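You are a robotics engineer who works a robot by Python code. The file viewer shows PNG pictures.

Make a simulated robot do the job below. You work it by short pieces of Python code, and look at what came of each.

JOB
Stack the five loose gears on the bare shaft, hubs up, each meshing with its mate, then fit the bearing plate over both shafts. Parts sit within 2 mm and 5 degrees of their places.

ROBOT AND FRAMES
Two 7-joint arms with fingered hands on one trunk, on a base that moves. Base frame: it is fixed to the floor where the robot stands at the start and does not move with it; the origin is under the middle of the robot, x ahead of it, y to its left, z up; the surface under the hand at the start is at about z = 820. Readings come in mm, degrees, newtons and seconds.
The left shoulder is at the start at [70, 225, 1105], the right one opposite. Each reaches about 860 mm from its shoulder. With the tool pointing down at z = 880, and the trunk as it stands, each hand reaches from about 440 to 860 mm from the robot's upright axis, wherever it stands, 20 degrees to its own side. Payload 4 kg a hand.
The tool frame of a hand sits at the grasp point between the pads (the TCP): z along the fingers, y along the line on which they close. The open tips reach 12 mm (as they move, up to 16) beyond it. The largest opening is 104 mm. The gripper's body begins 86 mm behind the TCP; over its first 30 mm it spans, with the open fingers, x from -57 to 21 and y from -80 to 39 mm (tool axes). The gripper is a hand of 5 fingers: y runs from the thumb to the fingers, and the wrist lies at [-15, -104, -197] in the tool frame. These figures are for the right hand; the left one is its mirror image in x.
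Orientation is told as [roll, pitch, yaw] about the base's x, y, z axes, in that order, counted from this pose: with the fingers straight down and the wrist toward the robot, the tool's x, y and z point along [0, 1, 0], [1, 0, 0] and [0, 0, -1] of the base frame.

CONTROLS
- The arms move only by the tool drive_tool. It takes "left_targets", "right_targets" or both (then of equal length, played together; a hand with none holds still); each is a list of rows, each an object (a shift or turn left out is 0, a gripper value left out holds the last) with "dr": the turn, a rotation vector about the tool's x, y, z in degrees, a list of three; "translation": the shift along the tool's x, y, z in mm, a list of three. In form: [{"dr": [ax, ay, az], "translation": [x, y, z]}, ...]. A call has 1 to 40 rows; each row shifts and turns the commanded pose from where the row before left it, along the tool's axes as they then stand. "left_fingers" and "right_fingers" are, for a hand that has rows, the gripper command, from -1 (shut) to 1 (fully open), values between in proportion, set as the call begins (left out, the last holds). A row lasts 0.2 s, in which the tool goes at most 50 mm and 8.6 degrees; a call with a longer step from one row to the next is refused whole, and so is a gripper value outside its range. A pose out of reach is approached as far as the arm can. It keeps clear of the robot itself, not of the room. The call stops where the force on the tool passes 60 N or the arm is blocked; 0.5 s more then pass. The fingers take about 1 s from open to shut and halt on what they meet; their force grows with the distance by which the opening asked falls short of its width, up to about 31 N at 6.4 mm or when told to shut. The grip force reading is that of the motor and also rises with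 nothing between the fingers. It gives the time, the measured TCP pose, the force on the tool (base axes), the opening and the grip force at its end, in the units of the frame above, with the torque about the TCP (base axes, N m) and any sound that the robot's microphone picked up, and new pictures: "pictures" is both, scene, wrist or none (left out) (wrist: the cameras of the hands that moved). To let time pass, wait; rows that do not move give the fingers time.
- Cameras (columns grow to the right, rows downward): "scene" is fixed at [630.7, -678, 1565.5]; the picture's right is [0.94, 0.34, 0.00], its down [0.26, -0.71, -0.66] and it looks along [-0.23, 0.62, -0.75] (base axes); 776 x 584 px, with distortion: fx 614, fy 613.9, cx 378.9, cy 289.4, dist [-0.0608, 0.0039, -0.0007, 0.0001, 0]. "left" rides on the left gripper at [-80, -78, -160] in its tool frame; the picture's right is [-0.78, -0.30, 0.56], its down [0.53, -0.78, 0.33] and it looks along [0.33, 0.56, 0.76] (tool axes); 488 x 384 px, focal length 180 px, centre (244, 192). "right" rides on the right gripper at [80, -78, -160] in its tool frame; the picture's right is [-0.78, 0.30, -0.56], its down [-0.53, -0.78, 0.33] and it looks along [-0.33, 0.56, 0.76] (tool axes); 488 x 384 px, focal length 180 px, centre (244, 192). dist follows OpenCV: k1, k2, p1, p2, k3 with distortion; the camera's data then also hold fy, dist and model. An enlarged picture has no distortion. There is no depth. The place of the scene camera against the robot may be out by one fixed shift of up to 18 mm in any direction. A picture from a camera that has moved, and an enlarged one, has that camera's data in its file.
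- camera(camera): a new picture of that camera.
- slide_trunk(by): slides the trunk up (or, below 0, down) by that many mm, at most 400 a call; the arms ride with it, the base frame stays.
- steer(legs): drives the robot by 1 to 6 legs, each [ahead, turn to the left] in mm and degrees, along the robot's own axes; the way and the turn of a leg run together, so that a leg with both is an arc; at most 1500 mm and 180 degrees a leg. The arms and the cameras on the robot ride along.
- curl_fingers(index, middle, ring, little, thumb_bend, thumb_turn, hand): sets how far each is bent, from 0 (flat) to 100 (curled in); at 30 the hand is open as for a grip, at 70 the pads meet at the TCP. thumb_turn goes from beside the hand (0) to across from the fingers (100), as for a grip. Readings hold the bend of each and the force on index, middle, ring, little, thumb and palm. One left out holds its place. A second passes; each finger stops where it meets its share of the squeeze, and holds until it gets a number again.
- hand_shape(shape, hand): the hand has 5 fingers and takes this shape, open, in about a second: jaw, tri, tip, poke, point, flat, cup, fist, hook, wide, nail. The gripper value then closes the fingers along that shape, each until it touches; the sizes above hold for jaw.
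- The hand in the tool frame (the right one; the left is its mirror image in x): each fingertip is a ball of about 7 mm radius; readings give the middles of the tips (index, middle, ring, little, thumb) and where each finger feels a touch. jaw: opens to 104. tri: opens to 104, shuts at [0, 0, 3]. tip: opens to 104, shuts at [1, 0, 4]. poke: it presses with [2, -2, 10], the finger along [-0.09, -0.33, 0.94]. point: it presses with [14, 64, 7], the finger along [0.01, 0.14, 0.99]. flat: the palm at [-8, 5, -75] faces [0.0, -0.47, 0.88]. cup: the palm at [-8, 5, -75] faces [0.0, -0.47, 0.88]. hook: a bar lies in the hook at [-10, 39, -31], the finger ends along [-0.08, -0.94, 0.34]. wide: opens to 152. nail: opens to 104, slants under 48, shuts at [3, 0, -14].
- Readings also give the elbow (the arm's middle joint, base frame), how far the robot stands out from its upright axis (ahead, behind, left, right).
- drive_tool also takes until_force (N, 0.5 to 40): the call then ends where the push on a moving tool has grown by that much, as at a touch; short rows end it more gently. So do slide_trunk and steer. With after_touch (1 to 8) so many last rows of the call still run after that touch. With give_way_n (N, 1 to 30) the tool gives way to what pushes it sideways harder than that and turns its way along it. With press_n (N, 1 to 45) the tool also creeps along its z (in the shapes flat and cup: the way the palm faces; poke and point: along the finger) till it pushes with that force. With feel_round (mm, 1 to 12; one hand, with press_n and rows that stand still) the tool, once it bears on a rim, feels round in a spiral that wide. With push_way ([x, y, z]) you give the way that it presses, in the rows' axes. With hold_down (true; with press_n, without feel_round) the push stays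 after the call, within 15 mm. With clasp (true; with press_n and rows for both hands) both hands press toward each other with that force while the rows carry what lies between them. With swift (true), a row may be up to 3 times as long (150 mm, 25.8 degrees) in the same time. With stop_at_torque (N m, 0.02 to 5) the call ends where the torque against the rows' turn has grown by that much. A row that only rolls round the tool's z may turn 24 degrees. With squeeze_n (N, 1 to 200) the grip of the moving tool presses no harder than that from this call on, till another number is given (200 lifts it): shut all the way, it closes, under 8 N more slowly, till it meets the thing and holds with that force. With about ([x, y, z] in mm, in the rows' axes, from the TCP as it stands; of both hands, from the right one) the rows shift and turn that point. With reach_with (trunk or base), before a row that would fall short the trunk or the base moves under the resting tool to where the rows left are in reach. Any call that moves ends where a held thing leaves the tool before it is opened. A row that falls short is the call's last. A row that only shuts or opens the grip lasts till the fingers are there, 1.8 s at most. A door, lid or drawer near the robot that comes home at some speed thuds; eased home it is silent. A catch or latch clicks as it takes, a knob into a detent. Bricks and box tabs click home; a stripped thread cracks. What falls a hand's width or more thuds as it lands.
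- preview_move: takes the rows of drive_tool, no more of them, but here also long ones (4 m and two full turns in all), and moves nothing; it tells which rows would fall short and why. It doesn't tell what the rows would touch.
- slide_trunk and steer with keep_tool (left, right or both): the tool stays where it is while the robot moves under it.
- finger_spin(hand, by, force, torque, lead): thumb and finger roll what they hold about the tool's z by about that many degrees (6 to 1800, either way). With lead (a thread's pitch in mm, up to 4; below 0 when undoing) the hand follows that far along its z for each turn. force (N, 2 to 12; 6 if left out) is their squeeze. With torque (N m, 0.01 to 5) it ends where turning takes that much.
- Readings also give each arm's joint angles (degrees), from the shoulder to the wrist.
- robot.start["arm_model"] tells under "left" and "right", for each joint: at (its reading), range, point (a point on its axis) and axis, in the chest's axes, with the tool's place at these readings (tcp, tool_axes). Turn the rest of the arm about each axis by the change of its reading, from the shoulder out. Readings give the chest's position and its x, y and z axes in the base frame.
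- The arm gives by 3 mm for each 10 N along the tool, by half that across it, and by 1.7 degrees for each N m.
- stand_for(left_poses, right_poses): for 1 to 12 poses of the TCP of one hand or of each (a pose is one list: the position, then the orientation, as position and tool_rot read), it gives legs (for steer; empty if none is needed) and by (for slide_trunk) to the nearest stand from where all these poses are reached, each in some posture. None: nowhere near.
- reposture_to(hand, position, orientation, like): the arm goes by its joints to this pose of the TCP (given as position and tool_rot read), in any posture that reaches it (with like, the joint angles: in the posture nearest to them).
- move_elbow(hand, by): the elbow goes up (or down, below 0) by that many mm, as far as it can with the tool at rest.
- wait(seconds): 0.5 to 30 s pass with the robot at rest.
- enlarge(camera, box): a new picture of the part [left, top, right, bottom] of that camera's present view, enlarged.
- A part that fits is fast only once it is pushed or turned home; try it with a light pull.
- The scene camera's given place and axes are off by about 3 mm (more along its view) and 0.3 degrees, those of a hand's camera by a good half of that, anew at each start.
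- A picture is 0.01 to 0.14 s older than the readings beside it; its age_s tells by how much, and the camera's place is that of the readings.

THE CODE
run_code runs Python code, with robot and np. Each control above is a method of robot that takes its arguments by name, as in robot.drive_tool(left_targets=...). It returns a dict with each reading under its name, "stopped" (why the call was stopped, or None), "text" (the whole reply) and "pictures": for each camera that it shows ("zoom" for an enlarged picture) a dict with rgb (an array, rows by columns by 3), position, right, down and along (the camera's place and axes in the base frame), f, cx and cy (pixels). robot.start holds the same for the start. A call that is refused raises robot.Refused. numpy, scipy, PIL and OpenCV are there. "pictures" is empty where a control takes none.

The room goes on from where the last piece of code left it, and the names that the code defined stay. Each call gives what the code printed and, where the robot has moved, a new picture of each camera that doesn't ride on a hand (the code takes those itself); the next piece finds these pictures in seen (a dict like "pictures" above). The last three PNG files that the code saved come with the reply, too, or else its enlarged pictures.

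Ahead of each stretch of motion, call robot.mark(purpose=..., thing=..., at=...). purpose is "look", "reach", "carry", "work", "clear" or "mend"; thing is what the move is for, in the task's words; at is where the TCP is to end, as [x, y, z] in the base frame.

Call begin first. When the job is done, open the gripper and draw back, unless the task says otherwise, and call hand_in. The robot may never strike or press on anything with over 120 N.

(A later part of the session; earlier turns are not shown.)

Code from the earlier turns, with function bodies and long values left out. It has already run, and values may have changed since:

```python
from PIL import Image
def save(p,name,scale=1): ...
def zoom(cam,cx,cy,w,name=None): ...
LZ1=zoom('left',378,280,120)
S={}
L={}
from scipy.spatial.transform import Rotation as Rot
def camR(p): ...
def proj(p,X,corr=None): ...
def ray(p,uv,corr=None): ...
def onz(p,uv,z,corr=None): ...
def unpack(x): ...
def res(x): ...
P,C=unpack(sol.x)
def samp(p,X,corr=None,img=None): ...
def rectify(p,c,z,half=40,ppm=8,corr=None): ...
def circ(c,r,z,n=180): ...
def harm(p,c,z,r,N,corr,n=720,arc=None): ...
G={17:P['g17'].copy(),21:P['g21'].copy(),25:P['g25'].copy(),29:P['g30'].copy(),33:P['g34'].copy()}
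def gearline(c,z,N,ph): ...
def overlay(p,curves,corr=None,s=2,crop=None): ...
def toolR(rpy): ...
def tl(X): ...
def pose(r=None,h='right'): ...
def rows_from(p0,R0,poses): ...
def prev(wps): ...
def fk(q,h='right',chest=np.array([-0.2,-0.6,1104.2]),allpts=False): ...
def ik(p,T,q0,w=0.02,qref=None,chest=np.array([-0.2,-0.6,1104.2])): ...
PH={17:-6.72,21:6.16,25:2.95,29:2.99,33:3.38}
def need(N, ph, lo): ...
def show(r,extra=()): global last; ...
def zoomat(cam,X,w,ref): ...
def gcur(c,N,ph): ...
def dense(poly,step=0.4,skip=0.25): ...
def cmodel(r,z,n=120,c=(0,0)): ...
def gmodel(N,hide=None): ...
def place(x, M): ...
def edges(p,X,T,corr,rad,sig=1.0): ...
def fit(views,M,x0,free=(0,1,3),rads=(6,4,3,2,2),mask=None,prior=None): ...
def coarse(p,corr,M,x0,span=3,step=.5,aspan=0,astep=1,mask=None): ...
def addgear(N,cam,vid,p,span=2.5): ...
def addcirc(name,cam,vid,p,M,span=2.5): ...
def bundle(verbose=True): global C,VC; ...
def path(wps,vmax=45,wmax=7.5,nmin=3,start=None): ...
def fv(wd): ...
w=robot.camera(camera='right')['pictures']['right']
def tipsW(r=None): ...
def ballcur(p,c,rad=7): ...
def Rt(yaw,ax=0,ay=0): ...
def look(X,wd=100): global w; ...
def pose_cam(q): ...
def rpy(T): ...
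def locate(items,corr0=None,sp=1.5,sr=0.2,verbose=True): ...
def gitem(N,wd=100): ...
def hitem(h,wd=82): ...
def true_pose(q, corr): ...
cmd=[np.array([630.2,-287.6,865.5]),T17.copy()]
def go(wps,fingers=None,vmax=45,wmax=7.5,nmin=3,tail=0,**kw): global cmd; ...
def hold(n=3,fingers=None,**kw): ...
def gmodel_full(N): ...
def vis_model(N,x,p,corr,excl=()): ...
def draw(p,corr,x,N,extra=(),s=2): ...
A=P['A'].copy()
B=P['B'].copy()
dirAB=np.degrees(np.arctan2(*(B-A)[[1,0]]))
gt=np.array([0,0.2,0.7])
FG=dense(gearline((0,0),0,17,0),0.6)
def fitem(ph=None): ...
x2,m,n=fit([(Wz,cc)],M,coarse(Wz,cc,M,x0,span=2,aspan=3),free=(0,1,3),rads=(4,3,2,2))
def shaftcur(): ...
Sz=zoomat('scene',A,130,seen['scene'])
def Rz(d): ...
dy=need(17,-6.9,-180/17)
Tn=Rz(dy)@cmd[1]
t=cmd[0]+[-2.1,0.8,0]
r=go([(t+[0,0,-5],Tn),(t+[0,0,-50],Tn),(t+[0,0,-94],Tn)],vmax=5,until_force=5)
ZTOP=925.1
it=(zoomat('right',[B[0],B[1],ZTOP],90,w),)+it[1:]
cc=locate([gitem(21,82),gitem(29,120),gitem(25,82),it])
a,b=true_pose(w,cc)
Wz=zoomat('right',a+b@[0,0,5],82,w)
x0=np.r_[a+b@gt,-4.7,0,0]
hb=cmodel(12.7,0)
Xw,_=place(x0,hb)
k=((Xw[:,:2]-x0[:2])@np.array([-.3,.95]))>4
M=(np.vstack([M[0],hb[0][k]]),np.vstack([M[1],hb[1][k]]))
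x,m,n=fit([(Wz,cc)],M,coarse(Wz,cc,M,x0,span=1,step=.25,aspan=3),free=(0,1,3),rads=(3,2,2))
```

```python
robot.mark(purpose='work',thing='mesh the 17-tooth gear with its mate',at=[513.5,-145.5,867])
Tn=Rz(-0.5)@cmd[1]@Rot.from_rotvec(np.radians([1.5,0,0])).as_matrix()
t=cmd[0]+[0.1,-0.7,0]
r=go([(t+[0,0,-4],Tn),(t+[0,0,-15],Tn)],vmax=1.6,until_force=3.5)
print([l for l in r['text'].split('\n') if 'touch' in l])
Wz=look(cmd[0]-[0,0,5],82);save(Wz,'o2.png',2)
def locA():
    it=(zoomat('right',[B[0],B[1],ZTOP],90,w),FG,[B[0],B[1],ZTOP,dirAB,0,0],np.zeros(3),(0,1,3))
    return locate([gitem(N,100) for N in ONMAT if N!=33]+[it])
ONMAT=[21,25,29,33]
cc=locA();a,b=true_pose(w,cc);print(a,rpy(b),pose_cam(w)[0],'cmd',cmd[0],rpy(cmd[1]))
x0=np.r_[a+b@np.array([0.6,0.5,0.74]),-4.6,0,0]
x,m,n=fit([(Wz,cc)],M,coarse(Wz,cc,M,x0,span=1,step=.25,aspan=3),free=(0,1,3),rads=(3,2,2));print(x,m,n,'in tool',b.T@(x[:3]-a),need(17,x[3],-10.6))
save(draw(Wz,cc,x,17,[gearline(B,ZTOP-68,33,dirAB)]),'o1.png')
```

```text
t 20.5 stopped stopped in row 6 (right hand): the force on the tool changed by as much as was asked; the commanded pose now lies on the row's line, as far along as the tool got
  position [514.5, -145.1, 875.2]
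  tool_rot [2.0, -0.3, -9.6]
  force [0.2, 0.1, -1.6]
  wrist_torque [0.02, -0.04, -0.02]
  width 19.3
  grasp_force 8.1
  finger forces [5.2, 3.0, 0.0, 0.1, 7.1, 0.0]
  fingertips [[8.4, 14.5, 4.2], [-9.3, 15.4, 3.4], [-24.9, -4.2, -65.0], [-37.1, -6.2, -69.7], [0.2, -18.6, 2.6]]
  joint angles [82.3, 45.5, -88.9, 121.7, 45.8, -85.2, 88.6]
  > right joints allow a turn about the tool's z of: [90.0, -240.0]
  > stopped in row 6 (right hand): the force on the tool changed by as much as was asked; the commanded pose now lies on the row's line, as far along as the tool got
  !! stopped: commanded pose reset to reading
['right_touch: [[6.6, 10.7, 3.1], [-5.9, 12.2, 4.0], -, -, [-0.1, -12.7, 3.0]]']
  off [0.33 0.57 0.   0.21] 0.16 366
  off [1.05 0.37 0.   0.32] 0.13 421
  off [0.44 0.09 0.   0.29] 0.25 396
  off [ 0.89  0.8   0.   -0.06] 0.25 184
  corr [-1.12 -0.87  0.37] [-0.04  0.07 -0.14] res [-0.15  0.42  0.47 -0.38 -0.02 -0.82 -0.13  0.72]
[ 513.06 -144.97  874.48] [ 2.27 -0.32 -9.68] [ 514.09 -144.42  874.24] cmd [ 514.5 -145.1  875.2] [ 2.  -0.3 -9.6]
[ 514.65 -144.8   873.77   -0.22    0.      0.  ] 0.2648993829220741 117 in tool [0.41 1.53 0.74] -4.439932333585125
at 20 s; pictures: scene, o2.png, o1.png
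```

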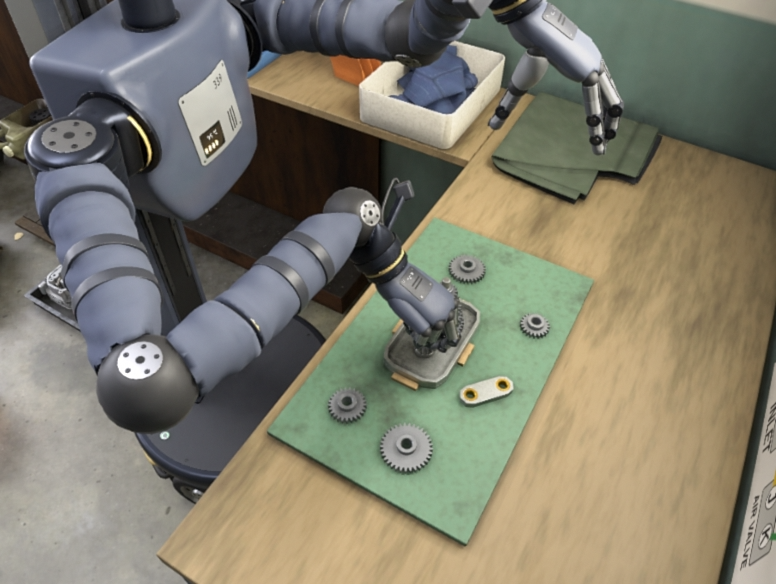

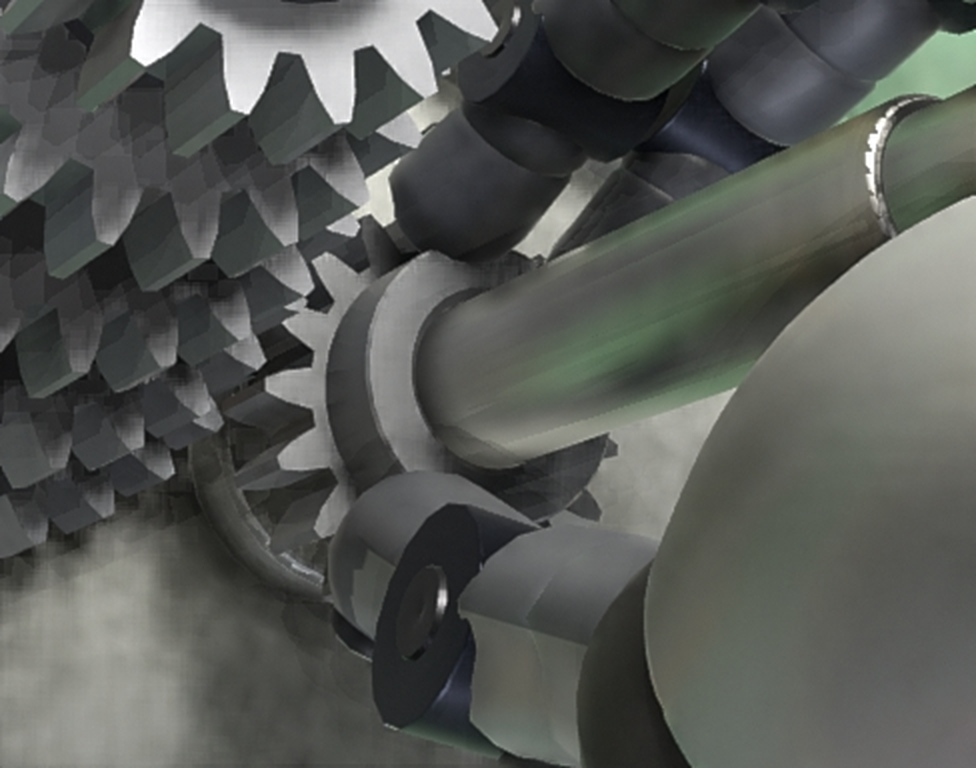

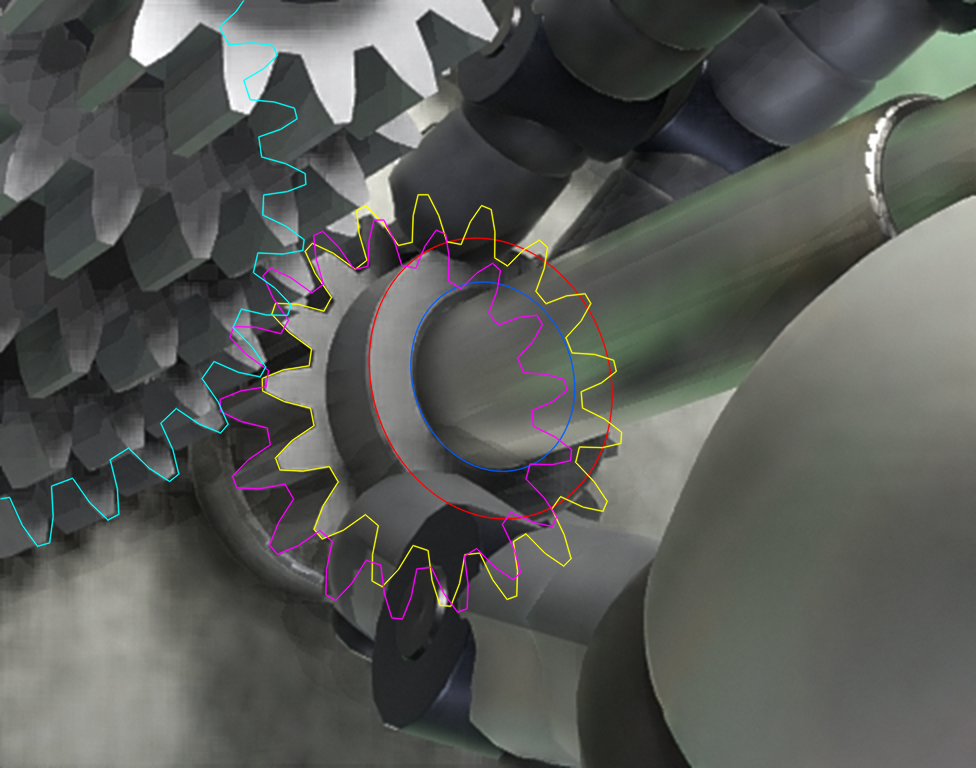

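```python
Wb=dict(Wz);Wb['rgb']=(255*(Wz['rgb']/255.)**0.6).astype(np.uint8);Wb={k:v for k,v in Wb.items() if not isinstance(k,tuple)}
M0=vis_model(17,x0,Wz,cc)
Xw,_=place(x0,M0);uv=proj(Wz,Xw,cc)*2
k=(np.hypot(M0[0][:,0],M0[0][:,1])>10)&((uv[:,0]<335)&(uv[:,1]<520)&(uv[:,1]>250)|((uv[:,0]>560)&(uv[:,1]>425)&(uv[:,1]<520)))
hb=cmodel(12.7,0);uv=proj(Wz,place(x0,hb)[0],cc)*2;k2=(uv[:,0]<430)&(uv[:,1]<460)
hc=cmodel(13,-8);uv=proj(Wz,place(x0,hc)[0],cc)*2;k3=(uv[:,0]<370)&(uv[:,1]<480)
M=(np.vstack([M0[0][k],hb[0][k2],hc[0][k3]]),np.vstack([M0[1][k],hb[1][k2],hc[1][k3]]))
for p0 in (-6,-4,-2,0):
    xx=x0.copy();xx[3]=p0
    x,m,n=fit([(Wb,cc)],M,coarse(Wb,cc,M,xx,span=1.5,step=.25),free=(0,1,3),rads=(3,2,2));print(x,m,n,'in tool',b.T@(x[:3]-a),need(17,x[3],-10.6))
xx[3]=-3
x,m,n=fit([(Wb,cc)],M,coarse(Wb,cc,M,xx,span=1.5,step=.25,aspan=4),free=(0,1,3),rads=(3,2,2));print(x,m,n)
save(draw(Wb,cc,x,17,[gearline(B,ZTOP-68,33,dirAB)],4)[300:1300,300:1400],'o1.png')
save(np.array(Image.fromarray(Wb['rgb']).resize((488*4,384*4),Image.LANCZOS))[300:1300,300:1400],'o2.png')
```

```text
[ 514.22 -145.03  873.77   -1.78    0.      0.  ] 0.2512268996844082 109 in tool [0.11 1.14 0.72] -2.8817773792859693
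[ 514.32 -145.01  873.77   -1.42    0.      0.  ] 0.24182371686458462 110 in tool [0.14 1.24 0.73] -3.239416776273421
[ 514.32 -145.02  873.77   -1.41    0.      0.  ] 0.20676042630365898 109 in tool [0.14 1.24 0.73] -3.2497591977197597
[ 514.37 -145.    873.77   -1.23    0.      0.  ] 0.24534599931461903 107 in tool [0.17 1.29 0.73] -3.430258978643698
[ 514.32 -145.02  873.77   -1.41    0.      0.  ] 0.20676042630365898 109
at 20 s; pictures: o1.png, o2.png
```

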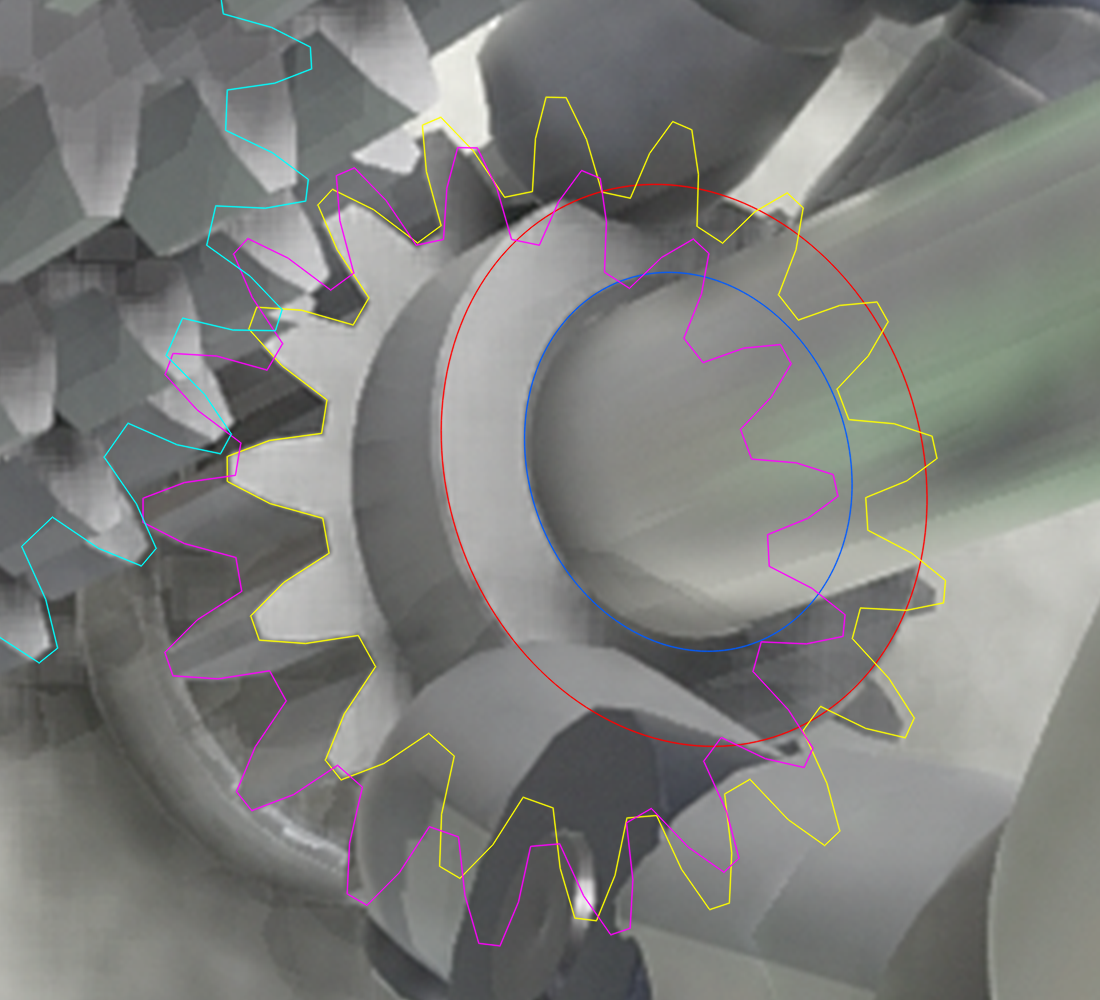

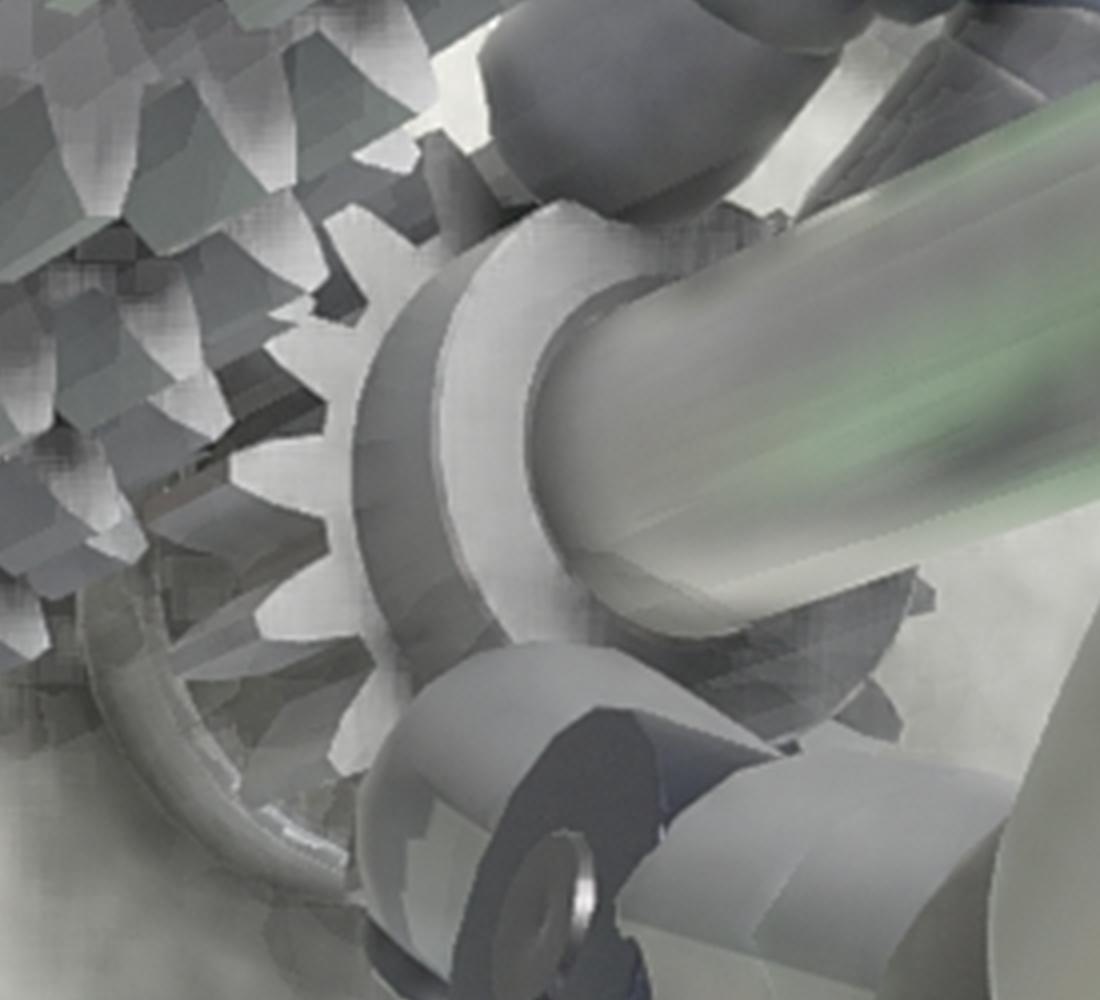

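```python
def go(wps,fingers=None,vmax=45,wmax=7.5,nmin=3,tail=0,**kw):
    global cmd
    rows,poses=path(wps,vmax,wmax,nmin,start=tuple(cmd))
    rows+=[{'translation':[0,0,0]}]*tail
    if fingers is not None: kw['right_fingers']=fingers
    r=robot.drive_tool(right_targets=rows,**kw);show(r)
    print('  ',[l for l in r['text'].split('\n') if 'touch' in l])
    if r['stopped']:
        pp=[tuple(cmd)]+poses;m=pose(r)[0];best=(1e9,)
        for (p1,R1),(p2,R2) in zip(pp[:-1],pp[1:]):
            d=p2-p1;s=np.clip((m-p1)@d/max(d@d,1e-9),0,1);e=np.linalg.norm(p1+s*d-m)
            if e<best[0]: best=(e,p1+s*d,R2 if s>.5 else R1)
        cmd=[best[1].copy(),best[2].copy()];print('  !! stopped, cmd',cmd[0])
    else: cmd=[poses[-1][0].copy(),poses[-1][1].copy()]
    return r
cmd=[np.array([513.25,-146.55,874.5]),Tn.copy()]
Tn=Rz(-3.0)@cmd[1]
t=cmd[0].copy()
r=go([(t,Tn),(t+[0,0,-10],Tn)],vmax=1.5,wmax=1.5,until_force=3.5)
def check17():
    global cc,a,b,Wz
    Wz=look(cmd[0]-[0,0,5],82)
    cc=locA();a,b=true_pose(w,cc);print(a,rpy(b),pose_cam(w)[0],'cmd',cmd[0],rpy(cmd[1]))
    Wb={k:v for k,v in Wz.items() if not isinstance(k,tuple)};Wb['rgb']=(255*(Wz['rgb']/255.)**0.6).astype(np.uint8)
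    x0=np.r_[a+b@np.array([0.2,1,0.74]),-4.6,0,0]
    x,m,n=fit([(Wb,cc)],M,coarse(Wb,cc,M,x0,span=1.5,step=.25,aspan=4),free=(0,1,3),rads=(3,2,2));print(x,m,n,'in tool',b.T@(x[:3]-a),need(17,x[3],-10.6))
    save(draw(Wb,cc,x,17,[gearline(B,ZTOP-68,33,dirAB)],2),'o1.png');save(Wb,'o2.png',2)
check17()
```

```text
t 23.0 stopped None
  position [514.4, -145.8, 866.0]
  tool_rot [2.3, -0.4, -12.6]
  force [0.7, 1.5, 0.9]
  wrist_torque [0.02, -0.02, -0.03]
  width 19.4
  grasp_force 8.3
  finger forces [7.5, 2.9, 0.0, 0.1, 7.2, 0.0]
  fingertips [[8.4, 14.5, 4.2], [-9.3, 15.4, 3.4], [-24.9, -4.2, -65.0], [-37.1, -6.2, -69.7], [0.2, -18.6, 2.6]]
  joint angles [81.1, 44.5, -89.1, 121.3, 44.3, -86.9, 91.7]
  > right joints allow a turn about the tool's z of: [90.0, -240.0]
   ['right_touch: [[7.0, 11.7, 6.0], [-5.7, 12.3, 3.5], -, -, [-0.2, -12.2, 2.1]]']
  off [ 0.82 -0.23  0.    0.14] 0.21 364
  off [ 0.87 -0.5   0.    0.17] 0.12 433
  off [ 1.08 -0.39  0.    0.18] 0.25 338
  off [ 1.38  0.36  0.   -0.11] 0.25 182
  corr [-1.6  -0.78  0.17] [-0.14  0.18 -0.08] res [-0.17  0.4   0.49 -0.55 -0.09 -0.8  -0.07  0.82]
[ 512.64 -145.06  866.35] [  2.31  -0.35 -12.54] [ 513.86 -144.96  866.42] cmd [ 513.25 -146.55  864.5 ] [  2.    -0.5  -12.66]
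[ 514.31 -145.15  865.63   -4.15    0.      0.  ] 0.20292343083562375 105 in tool [0.25 1.65 0.75] -0.5100958976250123
at 23 s; pictures: scene, o1.png, o2.png
```

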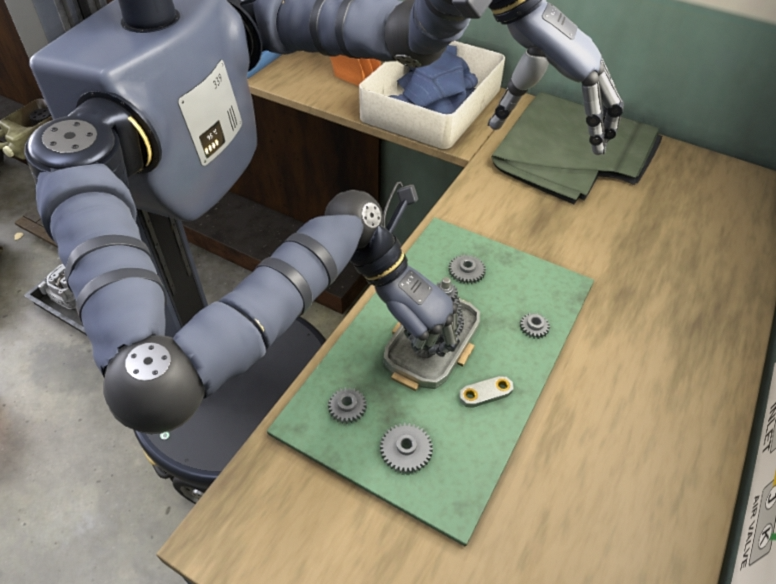

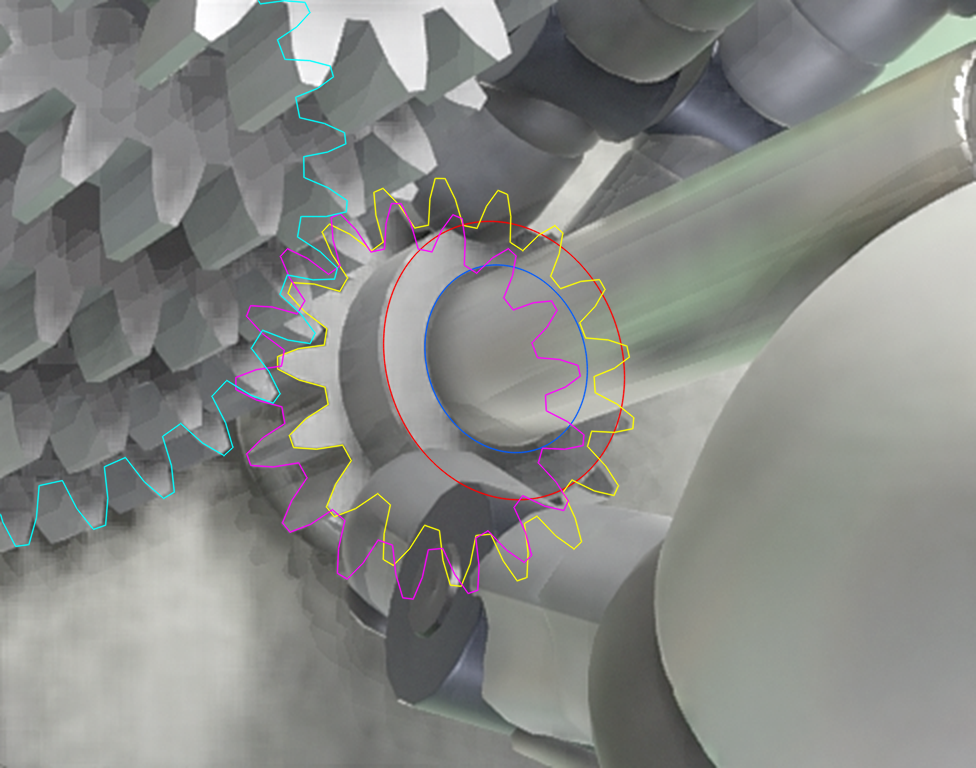

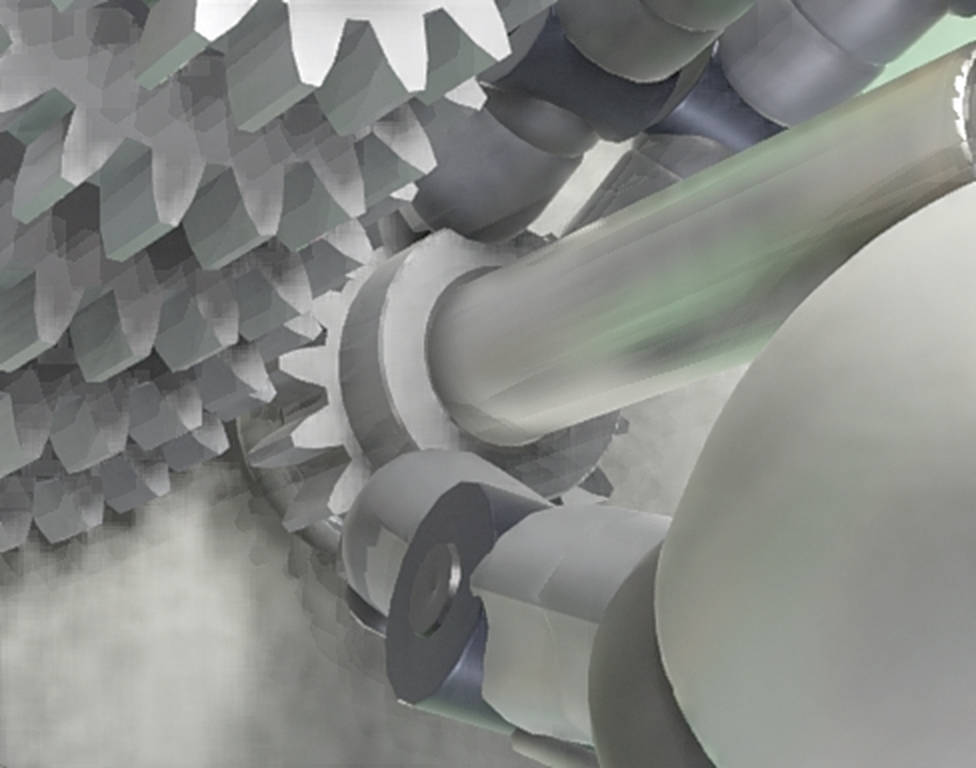

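```python
def tri(lst):
    Am=np.zeros((3,3));bb=np.zeros(3)
    for p,uv,corr in lst:
        c,d=ray(p,uv,corr);Mx=np.eye(3)-np.outer(d,d);Am+=Mx;bb+=Mx@c
    return np.linalg.solve(Am,bb)
for s_,l_ in [((897,288),(97,340)),((982,363),(100,265)),((977,456),(158,221)),((140,668),(868,581)),((126,772),(950,531))]:
    X=tri([(S['box'],np.array(s_)/1.5,C['s']),(LZ1,np.array(l_)/2,C['l'])]);print(X,Rz(-dirAB)@(X-A))
print(need(21,6.15,-20))
T21=Rt(2,-1,1)
t=cmd[0].copy();g=G[21]
wps=[(t+[0,0,60],cmd[1]),(t+[3,2,106],cmd[1]),([590,-92,965],Rt(-5,-1,1.5)),([g[0]-6,g[1]-4,895],T21),([g[0],g[1]-1,862],T21)]
rows,poses=path(wps,start=tuple(cmd));print(len(rows));print(np.array([p for p,_ in poses]))
print(robot.preview_move(right_targets=rows)['text'])
```

```text
[555.73 -44.18 853.1 ] [106.65 -23.27 -95.18]
[573.13 -54.86 852.19] [ 99.15 -42.26 -96.09]
[577.45 -75.17 852.39] [ 79.88 -50.02 -95.89]
[ 459.82 -166.66  852.71] [-30.56  50.02 -95.57]
[ 464.02 -185.8   851.01] [-48.69  42.56 -97.27]
-11.820919619231109
12
[[ 513.25 -146.55  875.79]
 [ 513.25 -146.55  895.36]
 [ 513.25 -146.55  922.32]
 [ 514.73 -145.57  962.08]
 [ 525.79 -137.87  970.13]
 [ 563.51 -111.1   967.8 ]
 [ 597.33  -86.55  962.91]
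 [ 623.89  -66.11  942.87]
 [ 643.51  -51.16  915.68]
 [ 653.27  -44.74  892.61]
 [ 657.24  -42.57  873.83]
 [ 658.56  -42.11  862.  ]]
every row is in reach
right fingertips at the last pose, as now bent (base frame): [[674.0, -33.0, 859.0], [676.0, -51.0, 860.0], [655.0, -69.0, 927.0], [654.0, -81.0, 932.0], [642.0, -43.0, 859.0]]
at 23 s; pictures: scene
```

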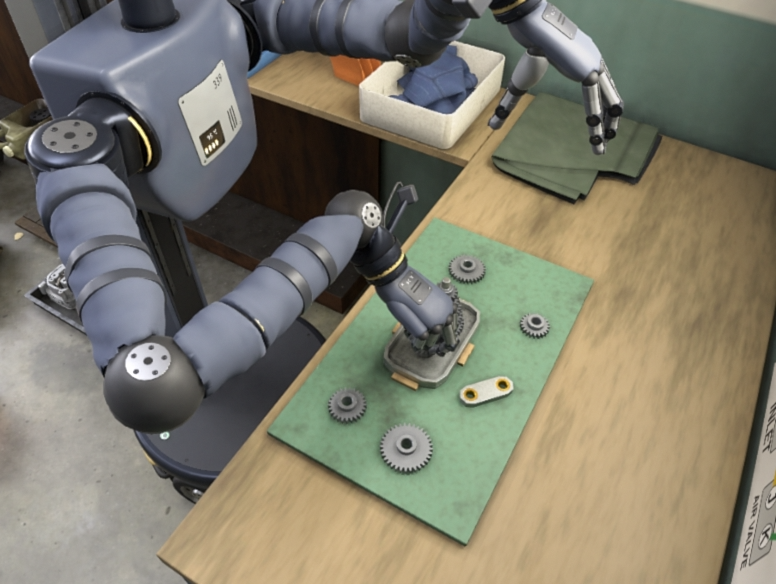

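```python
def release(wd,ztop=972,Tend=None,still=2):
    global cmd
    t=cmd[0].copy()
    rows,poses=path([(np.r_[t[:2],ztop],cmd[1] if Tend is None else Tend)],vmax=30,start=tuple(cmd))
    rows=[{'translation':[0,0,0]}]*still+rows
    r=robot.drive_tool(right_targets=rows,right_fingers=fv(wd));show(r)
    cmd=[poses[-1][0].copy(),poses[-1][1].copy()];return r
robot.mark(purpose='clear',thing='17-tooth gear on the shaft',at=[513,-146,972])
r=release(55)
Wz=look([A[0],A[1],870],82)
cc=locA()
x0=np.array([A[0],A[1],865.1,dirAB,0,0]);M=vis_model(17,x0,Wz,cc)
save(draw(Wz,cc,x0,17,[gearline(B,ZTOP-68,33,dirAB)],2),'o1.png');save(Wz,'o2.png',2)
```

```text
t 25.9 stopped None
  position [515.4, -144.7, 974.2]
  tool_rot [2.2, -0.3, -12.7]
  force [0.7, 0.3, 0.4]
  wrist_torque [0.04, 0.0, -0.03]
  width 55.9
  grasp_force 0.0
  finger forces [0.0, 0.1, 0.0, 0.0, 0.1, 0.0]
  fingertips [[9.4, 33.6, 4.3], [-8.4, 35.0, 4.0], [-24.8, -7.4, -55.4], [-36.3, -8.3, -62.3], [-0.5, -36.7, 3.1]]
  joint angles [92.6, 43.6, -81.0, 120.5, 59.7, -95.0, 86.4]
  > right joints allow a turn about the tool's z of: [70.0, -220.0]
  off [ 0.24 -1.13  0.    0.04] 0.25 393
  off [ 0.59 -0.33  0.    0.12] 0.17 429
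  off [ 0.9  -1.37  0.    0.06] 0.25 497
  off [ 0.93 -0.34  0.   -0.23] 0.25 194
  corr [-1.54 -0.19  1.04] [-0.15  0.16 -0.02] res [ 0.14  0.15  0.2  -0.48 -0.33 -0.47  0.11  0.68]
at 26 s; pictures: scene, o1.png, o2.png
```

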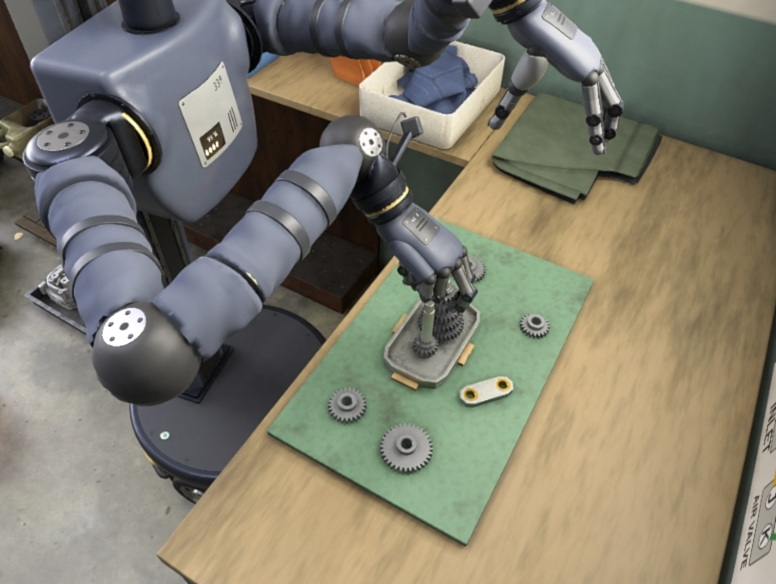

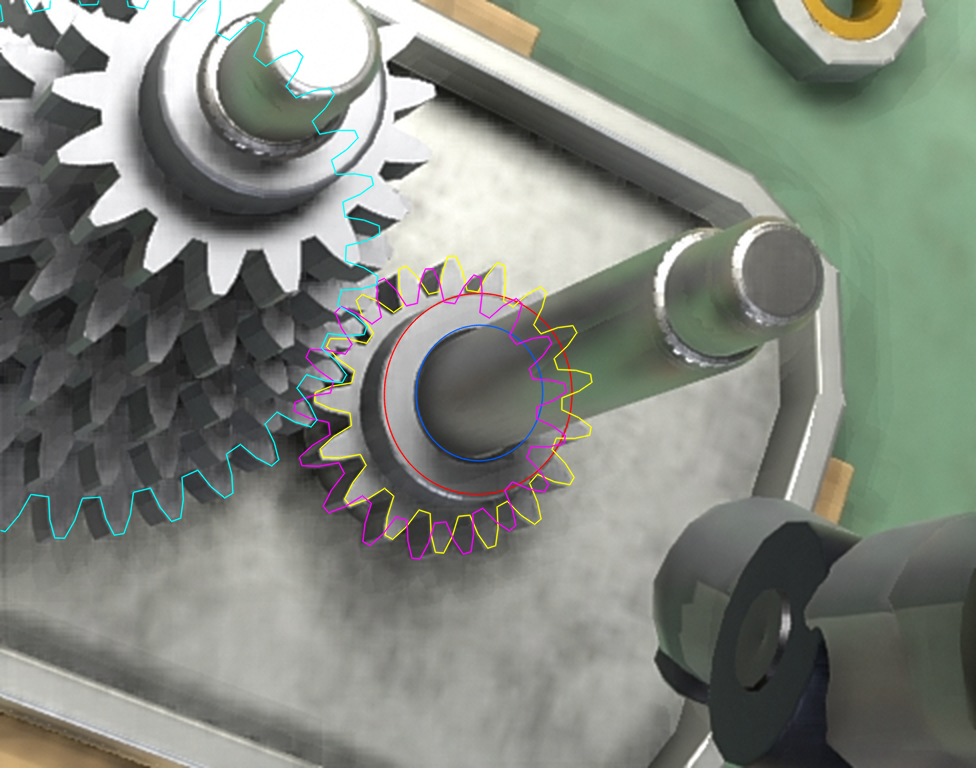

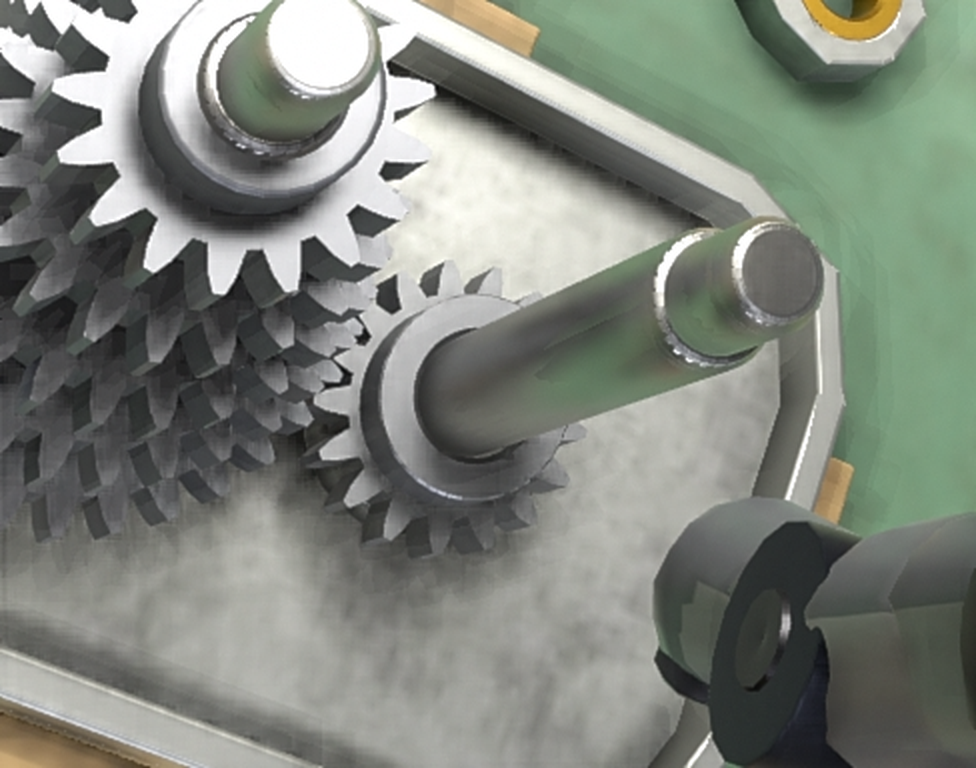

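```python
g=G[21];OFF=np.array([-0.5,1.2,0.3])
robot.mark(purpose='reach',thing='21-tooth gear',at=[float(g[0]),float(g[1]),845])
r=go([([585,-97,970],Rt(-6,-1,1.5)),([g[0]-10,g[1]-7,900],T21),([g[0]-OFF[0],g[1]-OFF[1],860],T21)],vmax=42)
def items_for(names):
    out=[]
    for nme in names:
        if nme=='B': X=np.array([B[0],B[1],ZTOP])
        elif nme in ('h1','h2'): X=P[nme]
        else: X=G[nme]
        uv=proj(w,X)[0]
        if not(15<uv[0]<473 and 15<uv[1]<369): continue
        if nme=='B': out.append((zoomat('right',X,90,w),FG,[*X,PHB,0,0],np.zeros(3),(0,1,3)))
        elif nme in ('h1','h2'): out.append(hitem(nme))
        else: out.append(gitem(nme,100))
    return out
PHB=dirAB
Wz=look(g,100);save(w,'w.png',2)
a,b=pose_cam(w);M=vis_model(21,np.r_[g,PH[21],0,0],Wz,C['r'])
x,m,n=fit([(Wz,C['r'])],M,coarse(Wz,C['r'],M,[*g,PH[21],0,0],span=3),rads=(3,2,2));print(x,m,n,'rel',x[:3]-a,'cam',a,'cmd',cmd[0])
save(draw(Wz,C['r'],x,21),'o1.png')
```

```text
t 28.2 stopped None
  position [660.2, -42.3, 861.6]
  tool_rot [1.0, -0.9, 1.6]
  force [-0.1, -0.2, 0.5]
  wrist_torque [-0.02, 0.02, -0.02]
  width 55.9
  grasp_force 0.1
  finger forces [0.0, 0.0, 0.0, 0.0, 0.0, 0.0]
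  fingertips [[9.4, 33.6, 4.3], [-8.4, 35.0, 4.0], [-24.8, -7.4, -55.4], [-36.3, -8.3, -62.3], [-0.5, -36.7, 3.1]]
  joint angles [83.1, 20.8, -88.5, 81.4, 50.0, -69.3, 66.3]
  > right joints allow a turn about the tool's z of: [90.0, -100.0]
   []
[659.44 -41.98 851.28   6.29   0.     0.  ] 0.19750140678488873 374 rel [  0.97  -0.86 -11.51] cam [658.47 -41.12 862.79] cmd [659.06 -42.31 860.  ]
at 28 s; pictures: scene, w.png, o1.png
```

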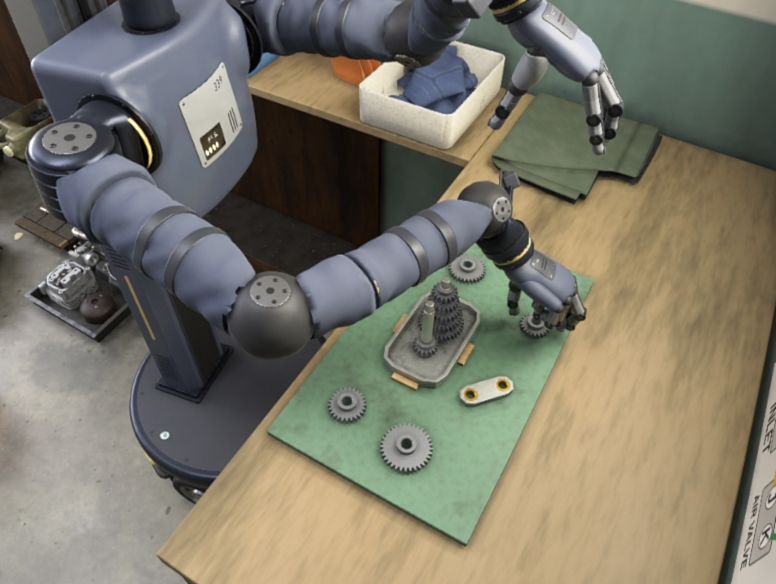

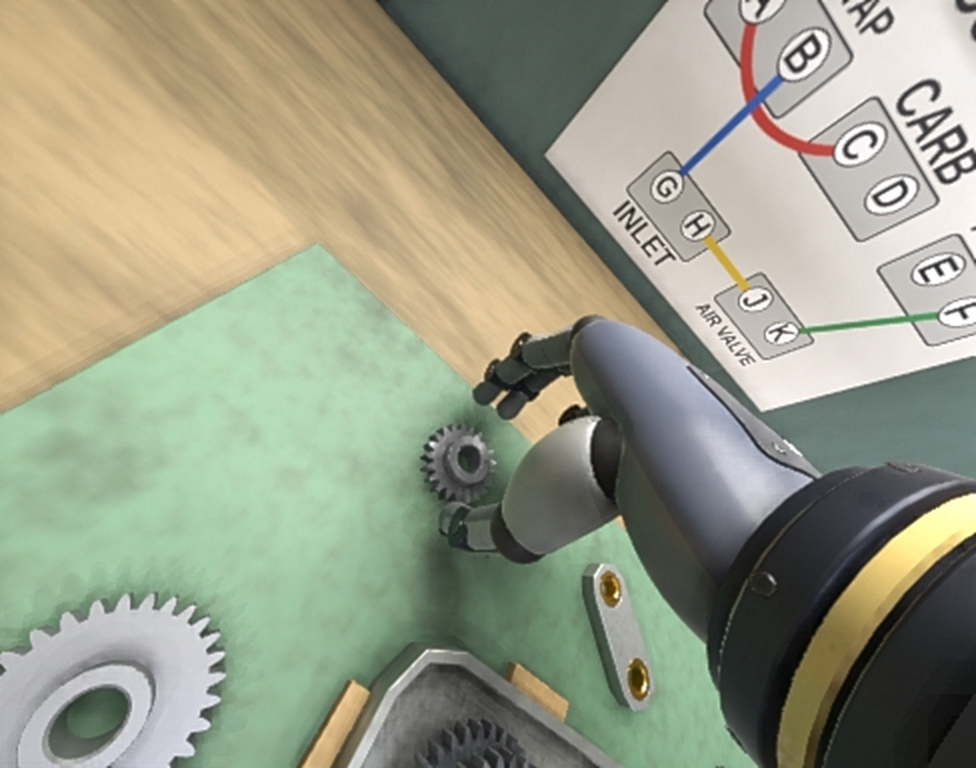

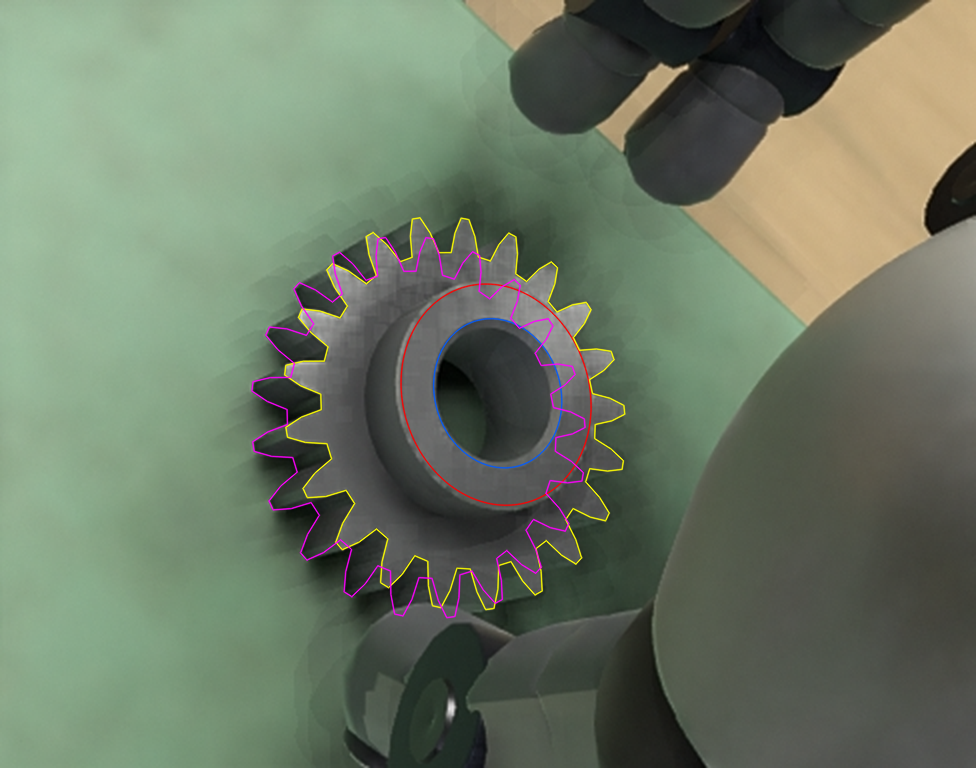

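```python
t=cmd[0]+[0.2,0,0]
r=go([(np.r_[t[:2],843.0],T21)],vmax=4,until_force=2.5)
print(r['text'].count('x'),cmd[0])
r=hold(4,fingers=-1,squeeze_n=10);print([l for l in r['text'].split('\n') if 'touch' in l])
Wz=look(g,100)
cc=locate(items_for(['h1','h2',29]));a,b=true_pose(w,cc);print(a,rpy(b))
x,m,n=fit([(Wz,cc)],M,coarse(Wz,cc,M,[*g,PH[21],0,0],span=2,aspan=4),rads=(3,2,2));print(x,m,n,'in tool',b.T@(x[:3]-a))
save(Wz,'o2.png',2)
```

```text
t 29.7 stopped None
  position [660.2, -43.4, 844.4]
  tool_rot [1.0, -0.9, 1.6]
  force [0.9, -0.5, 0.9]
  wrist_torque [0.01, 0.04, -0.03]
  width 55.9
  grasp_force 0.1
  finger forces [0.0, 0.0, 0.0, 0.1, 0.6, 0.0]
  fingertips [[9.4, 33.6, 4.3], [-8.4, 35.0, 4.0], [-24.8, -7.4, -55.4], [-36.3, -8.3, -62.3], [-0.5, -36.7, 3.1]]
  joint angles [81.4, 20.6, -88.9, 80.4, 48.5, -67.8, 66.5]
  > right joints allow a turn about the tool's z of: [90.0, -100.0]
   ['right_touch: [-, -, -, -, [3.7, -41.0, 11.9]]']
2 [659.26 -42.31 843.  ]
t 31.6 stopped None
  position [660.0, -43.6, 844.3]
  tool_rot [1.0, -0.9, 1.6]
  force [-0.8, 0.1, 0.3]
  wrist_torque [0.02, 0.03, 0.0]
  width 36.8
  grasp_force 7.0
  finger forces [4.1, 1.8, 0.0, 0.0, 7.0, 0.0]
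  fingertips [[8.3, 23.6, 3.5], [-9.4, 23.0, 2.2], [-25.7, -7.2, -62.1], [-35.3, -7.2, -67.4], [0.4, -30.2, 3.6]]
  joint angles [81.4, 20.6, -88.9, 80.4, 48.5, -67.8, 66.5]
  > right joints allow a turn about the tool's z of: [90.0, -100.0]
['right_touch: [[8.9, 18.9, 4.5], [-6.4, 18.3, 3.3], -, -, [2.0, -27.2, 4.0]]']
  off [ 0.15 -1.94  0.    0.  ] 0.27 120
  off [ 0.43 -1.6   0.    0.  ] 0.25 120
  corr [-0.04  0.   -0.87] [-0.03  0.05 -0.05] res [-0.11 -0.1   0.08  0.13]
[659.63 -42.44 843.84] [ 1.02 -0.74  1.52]
[658.05 -40.66 851.28   5.81   0.     0.  ] 0.2629366459521423 325 in tool [ 1.95 -1.44 -7.43]
at 32 s; pictures: scene, o2.png
```

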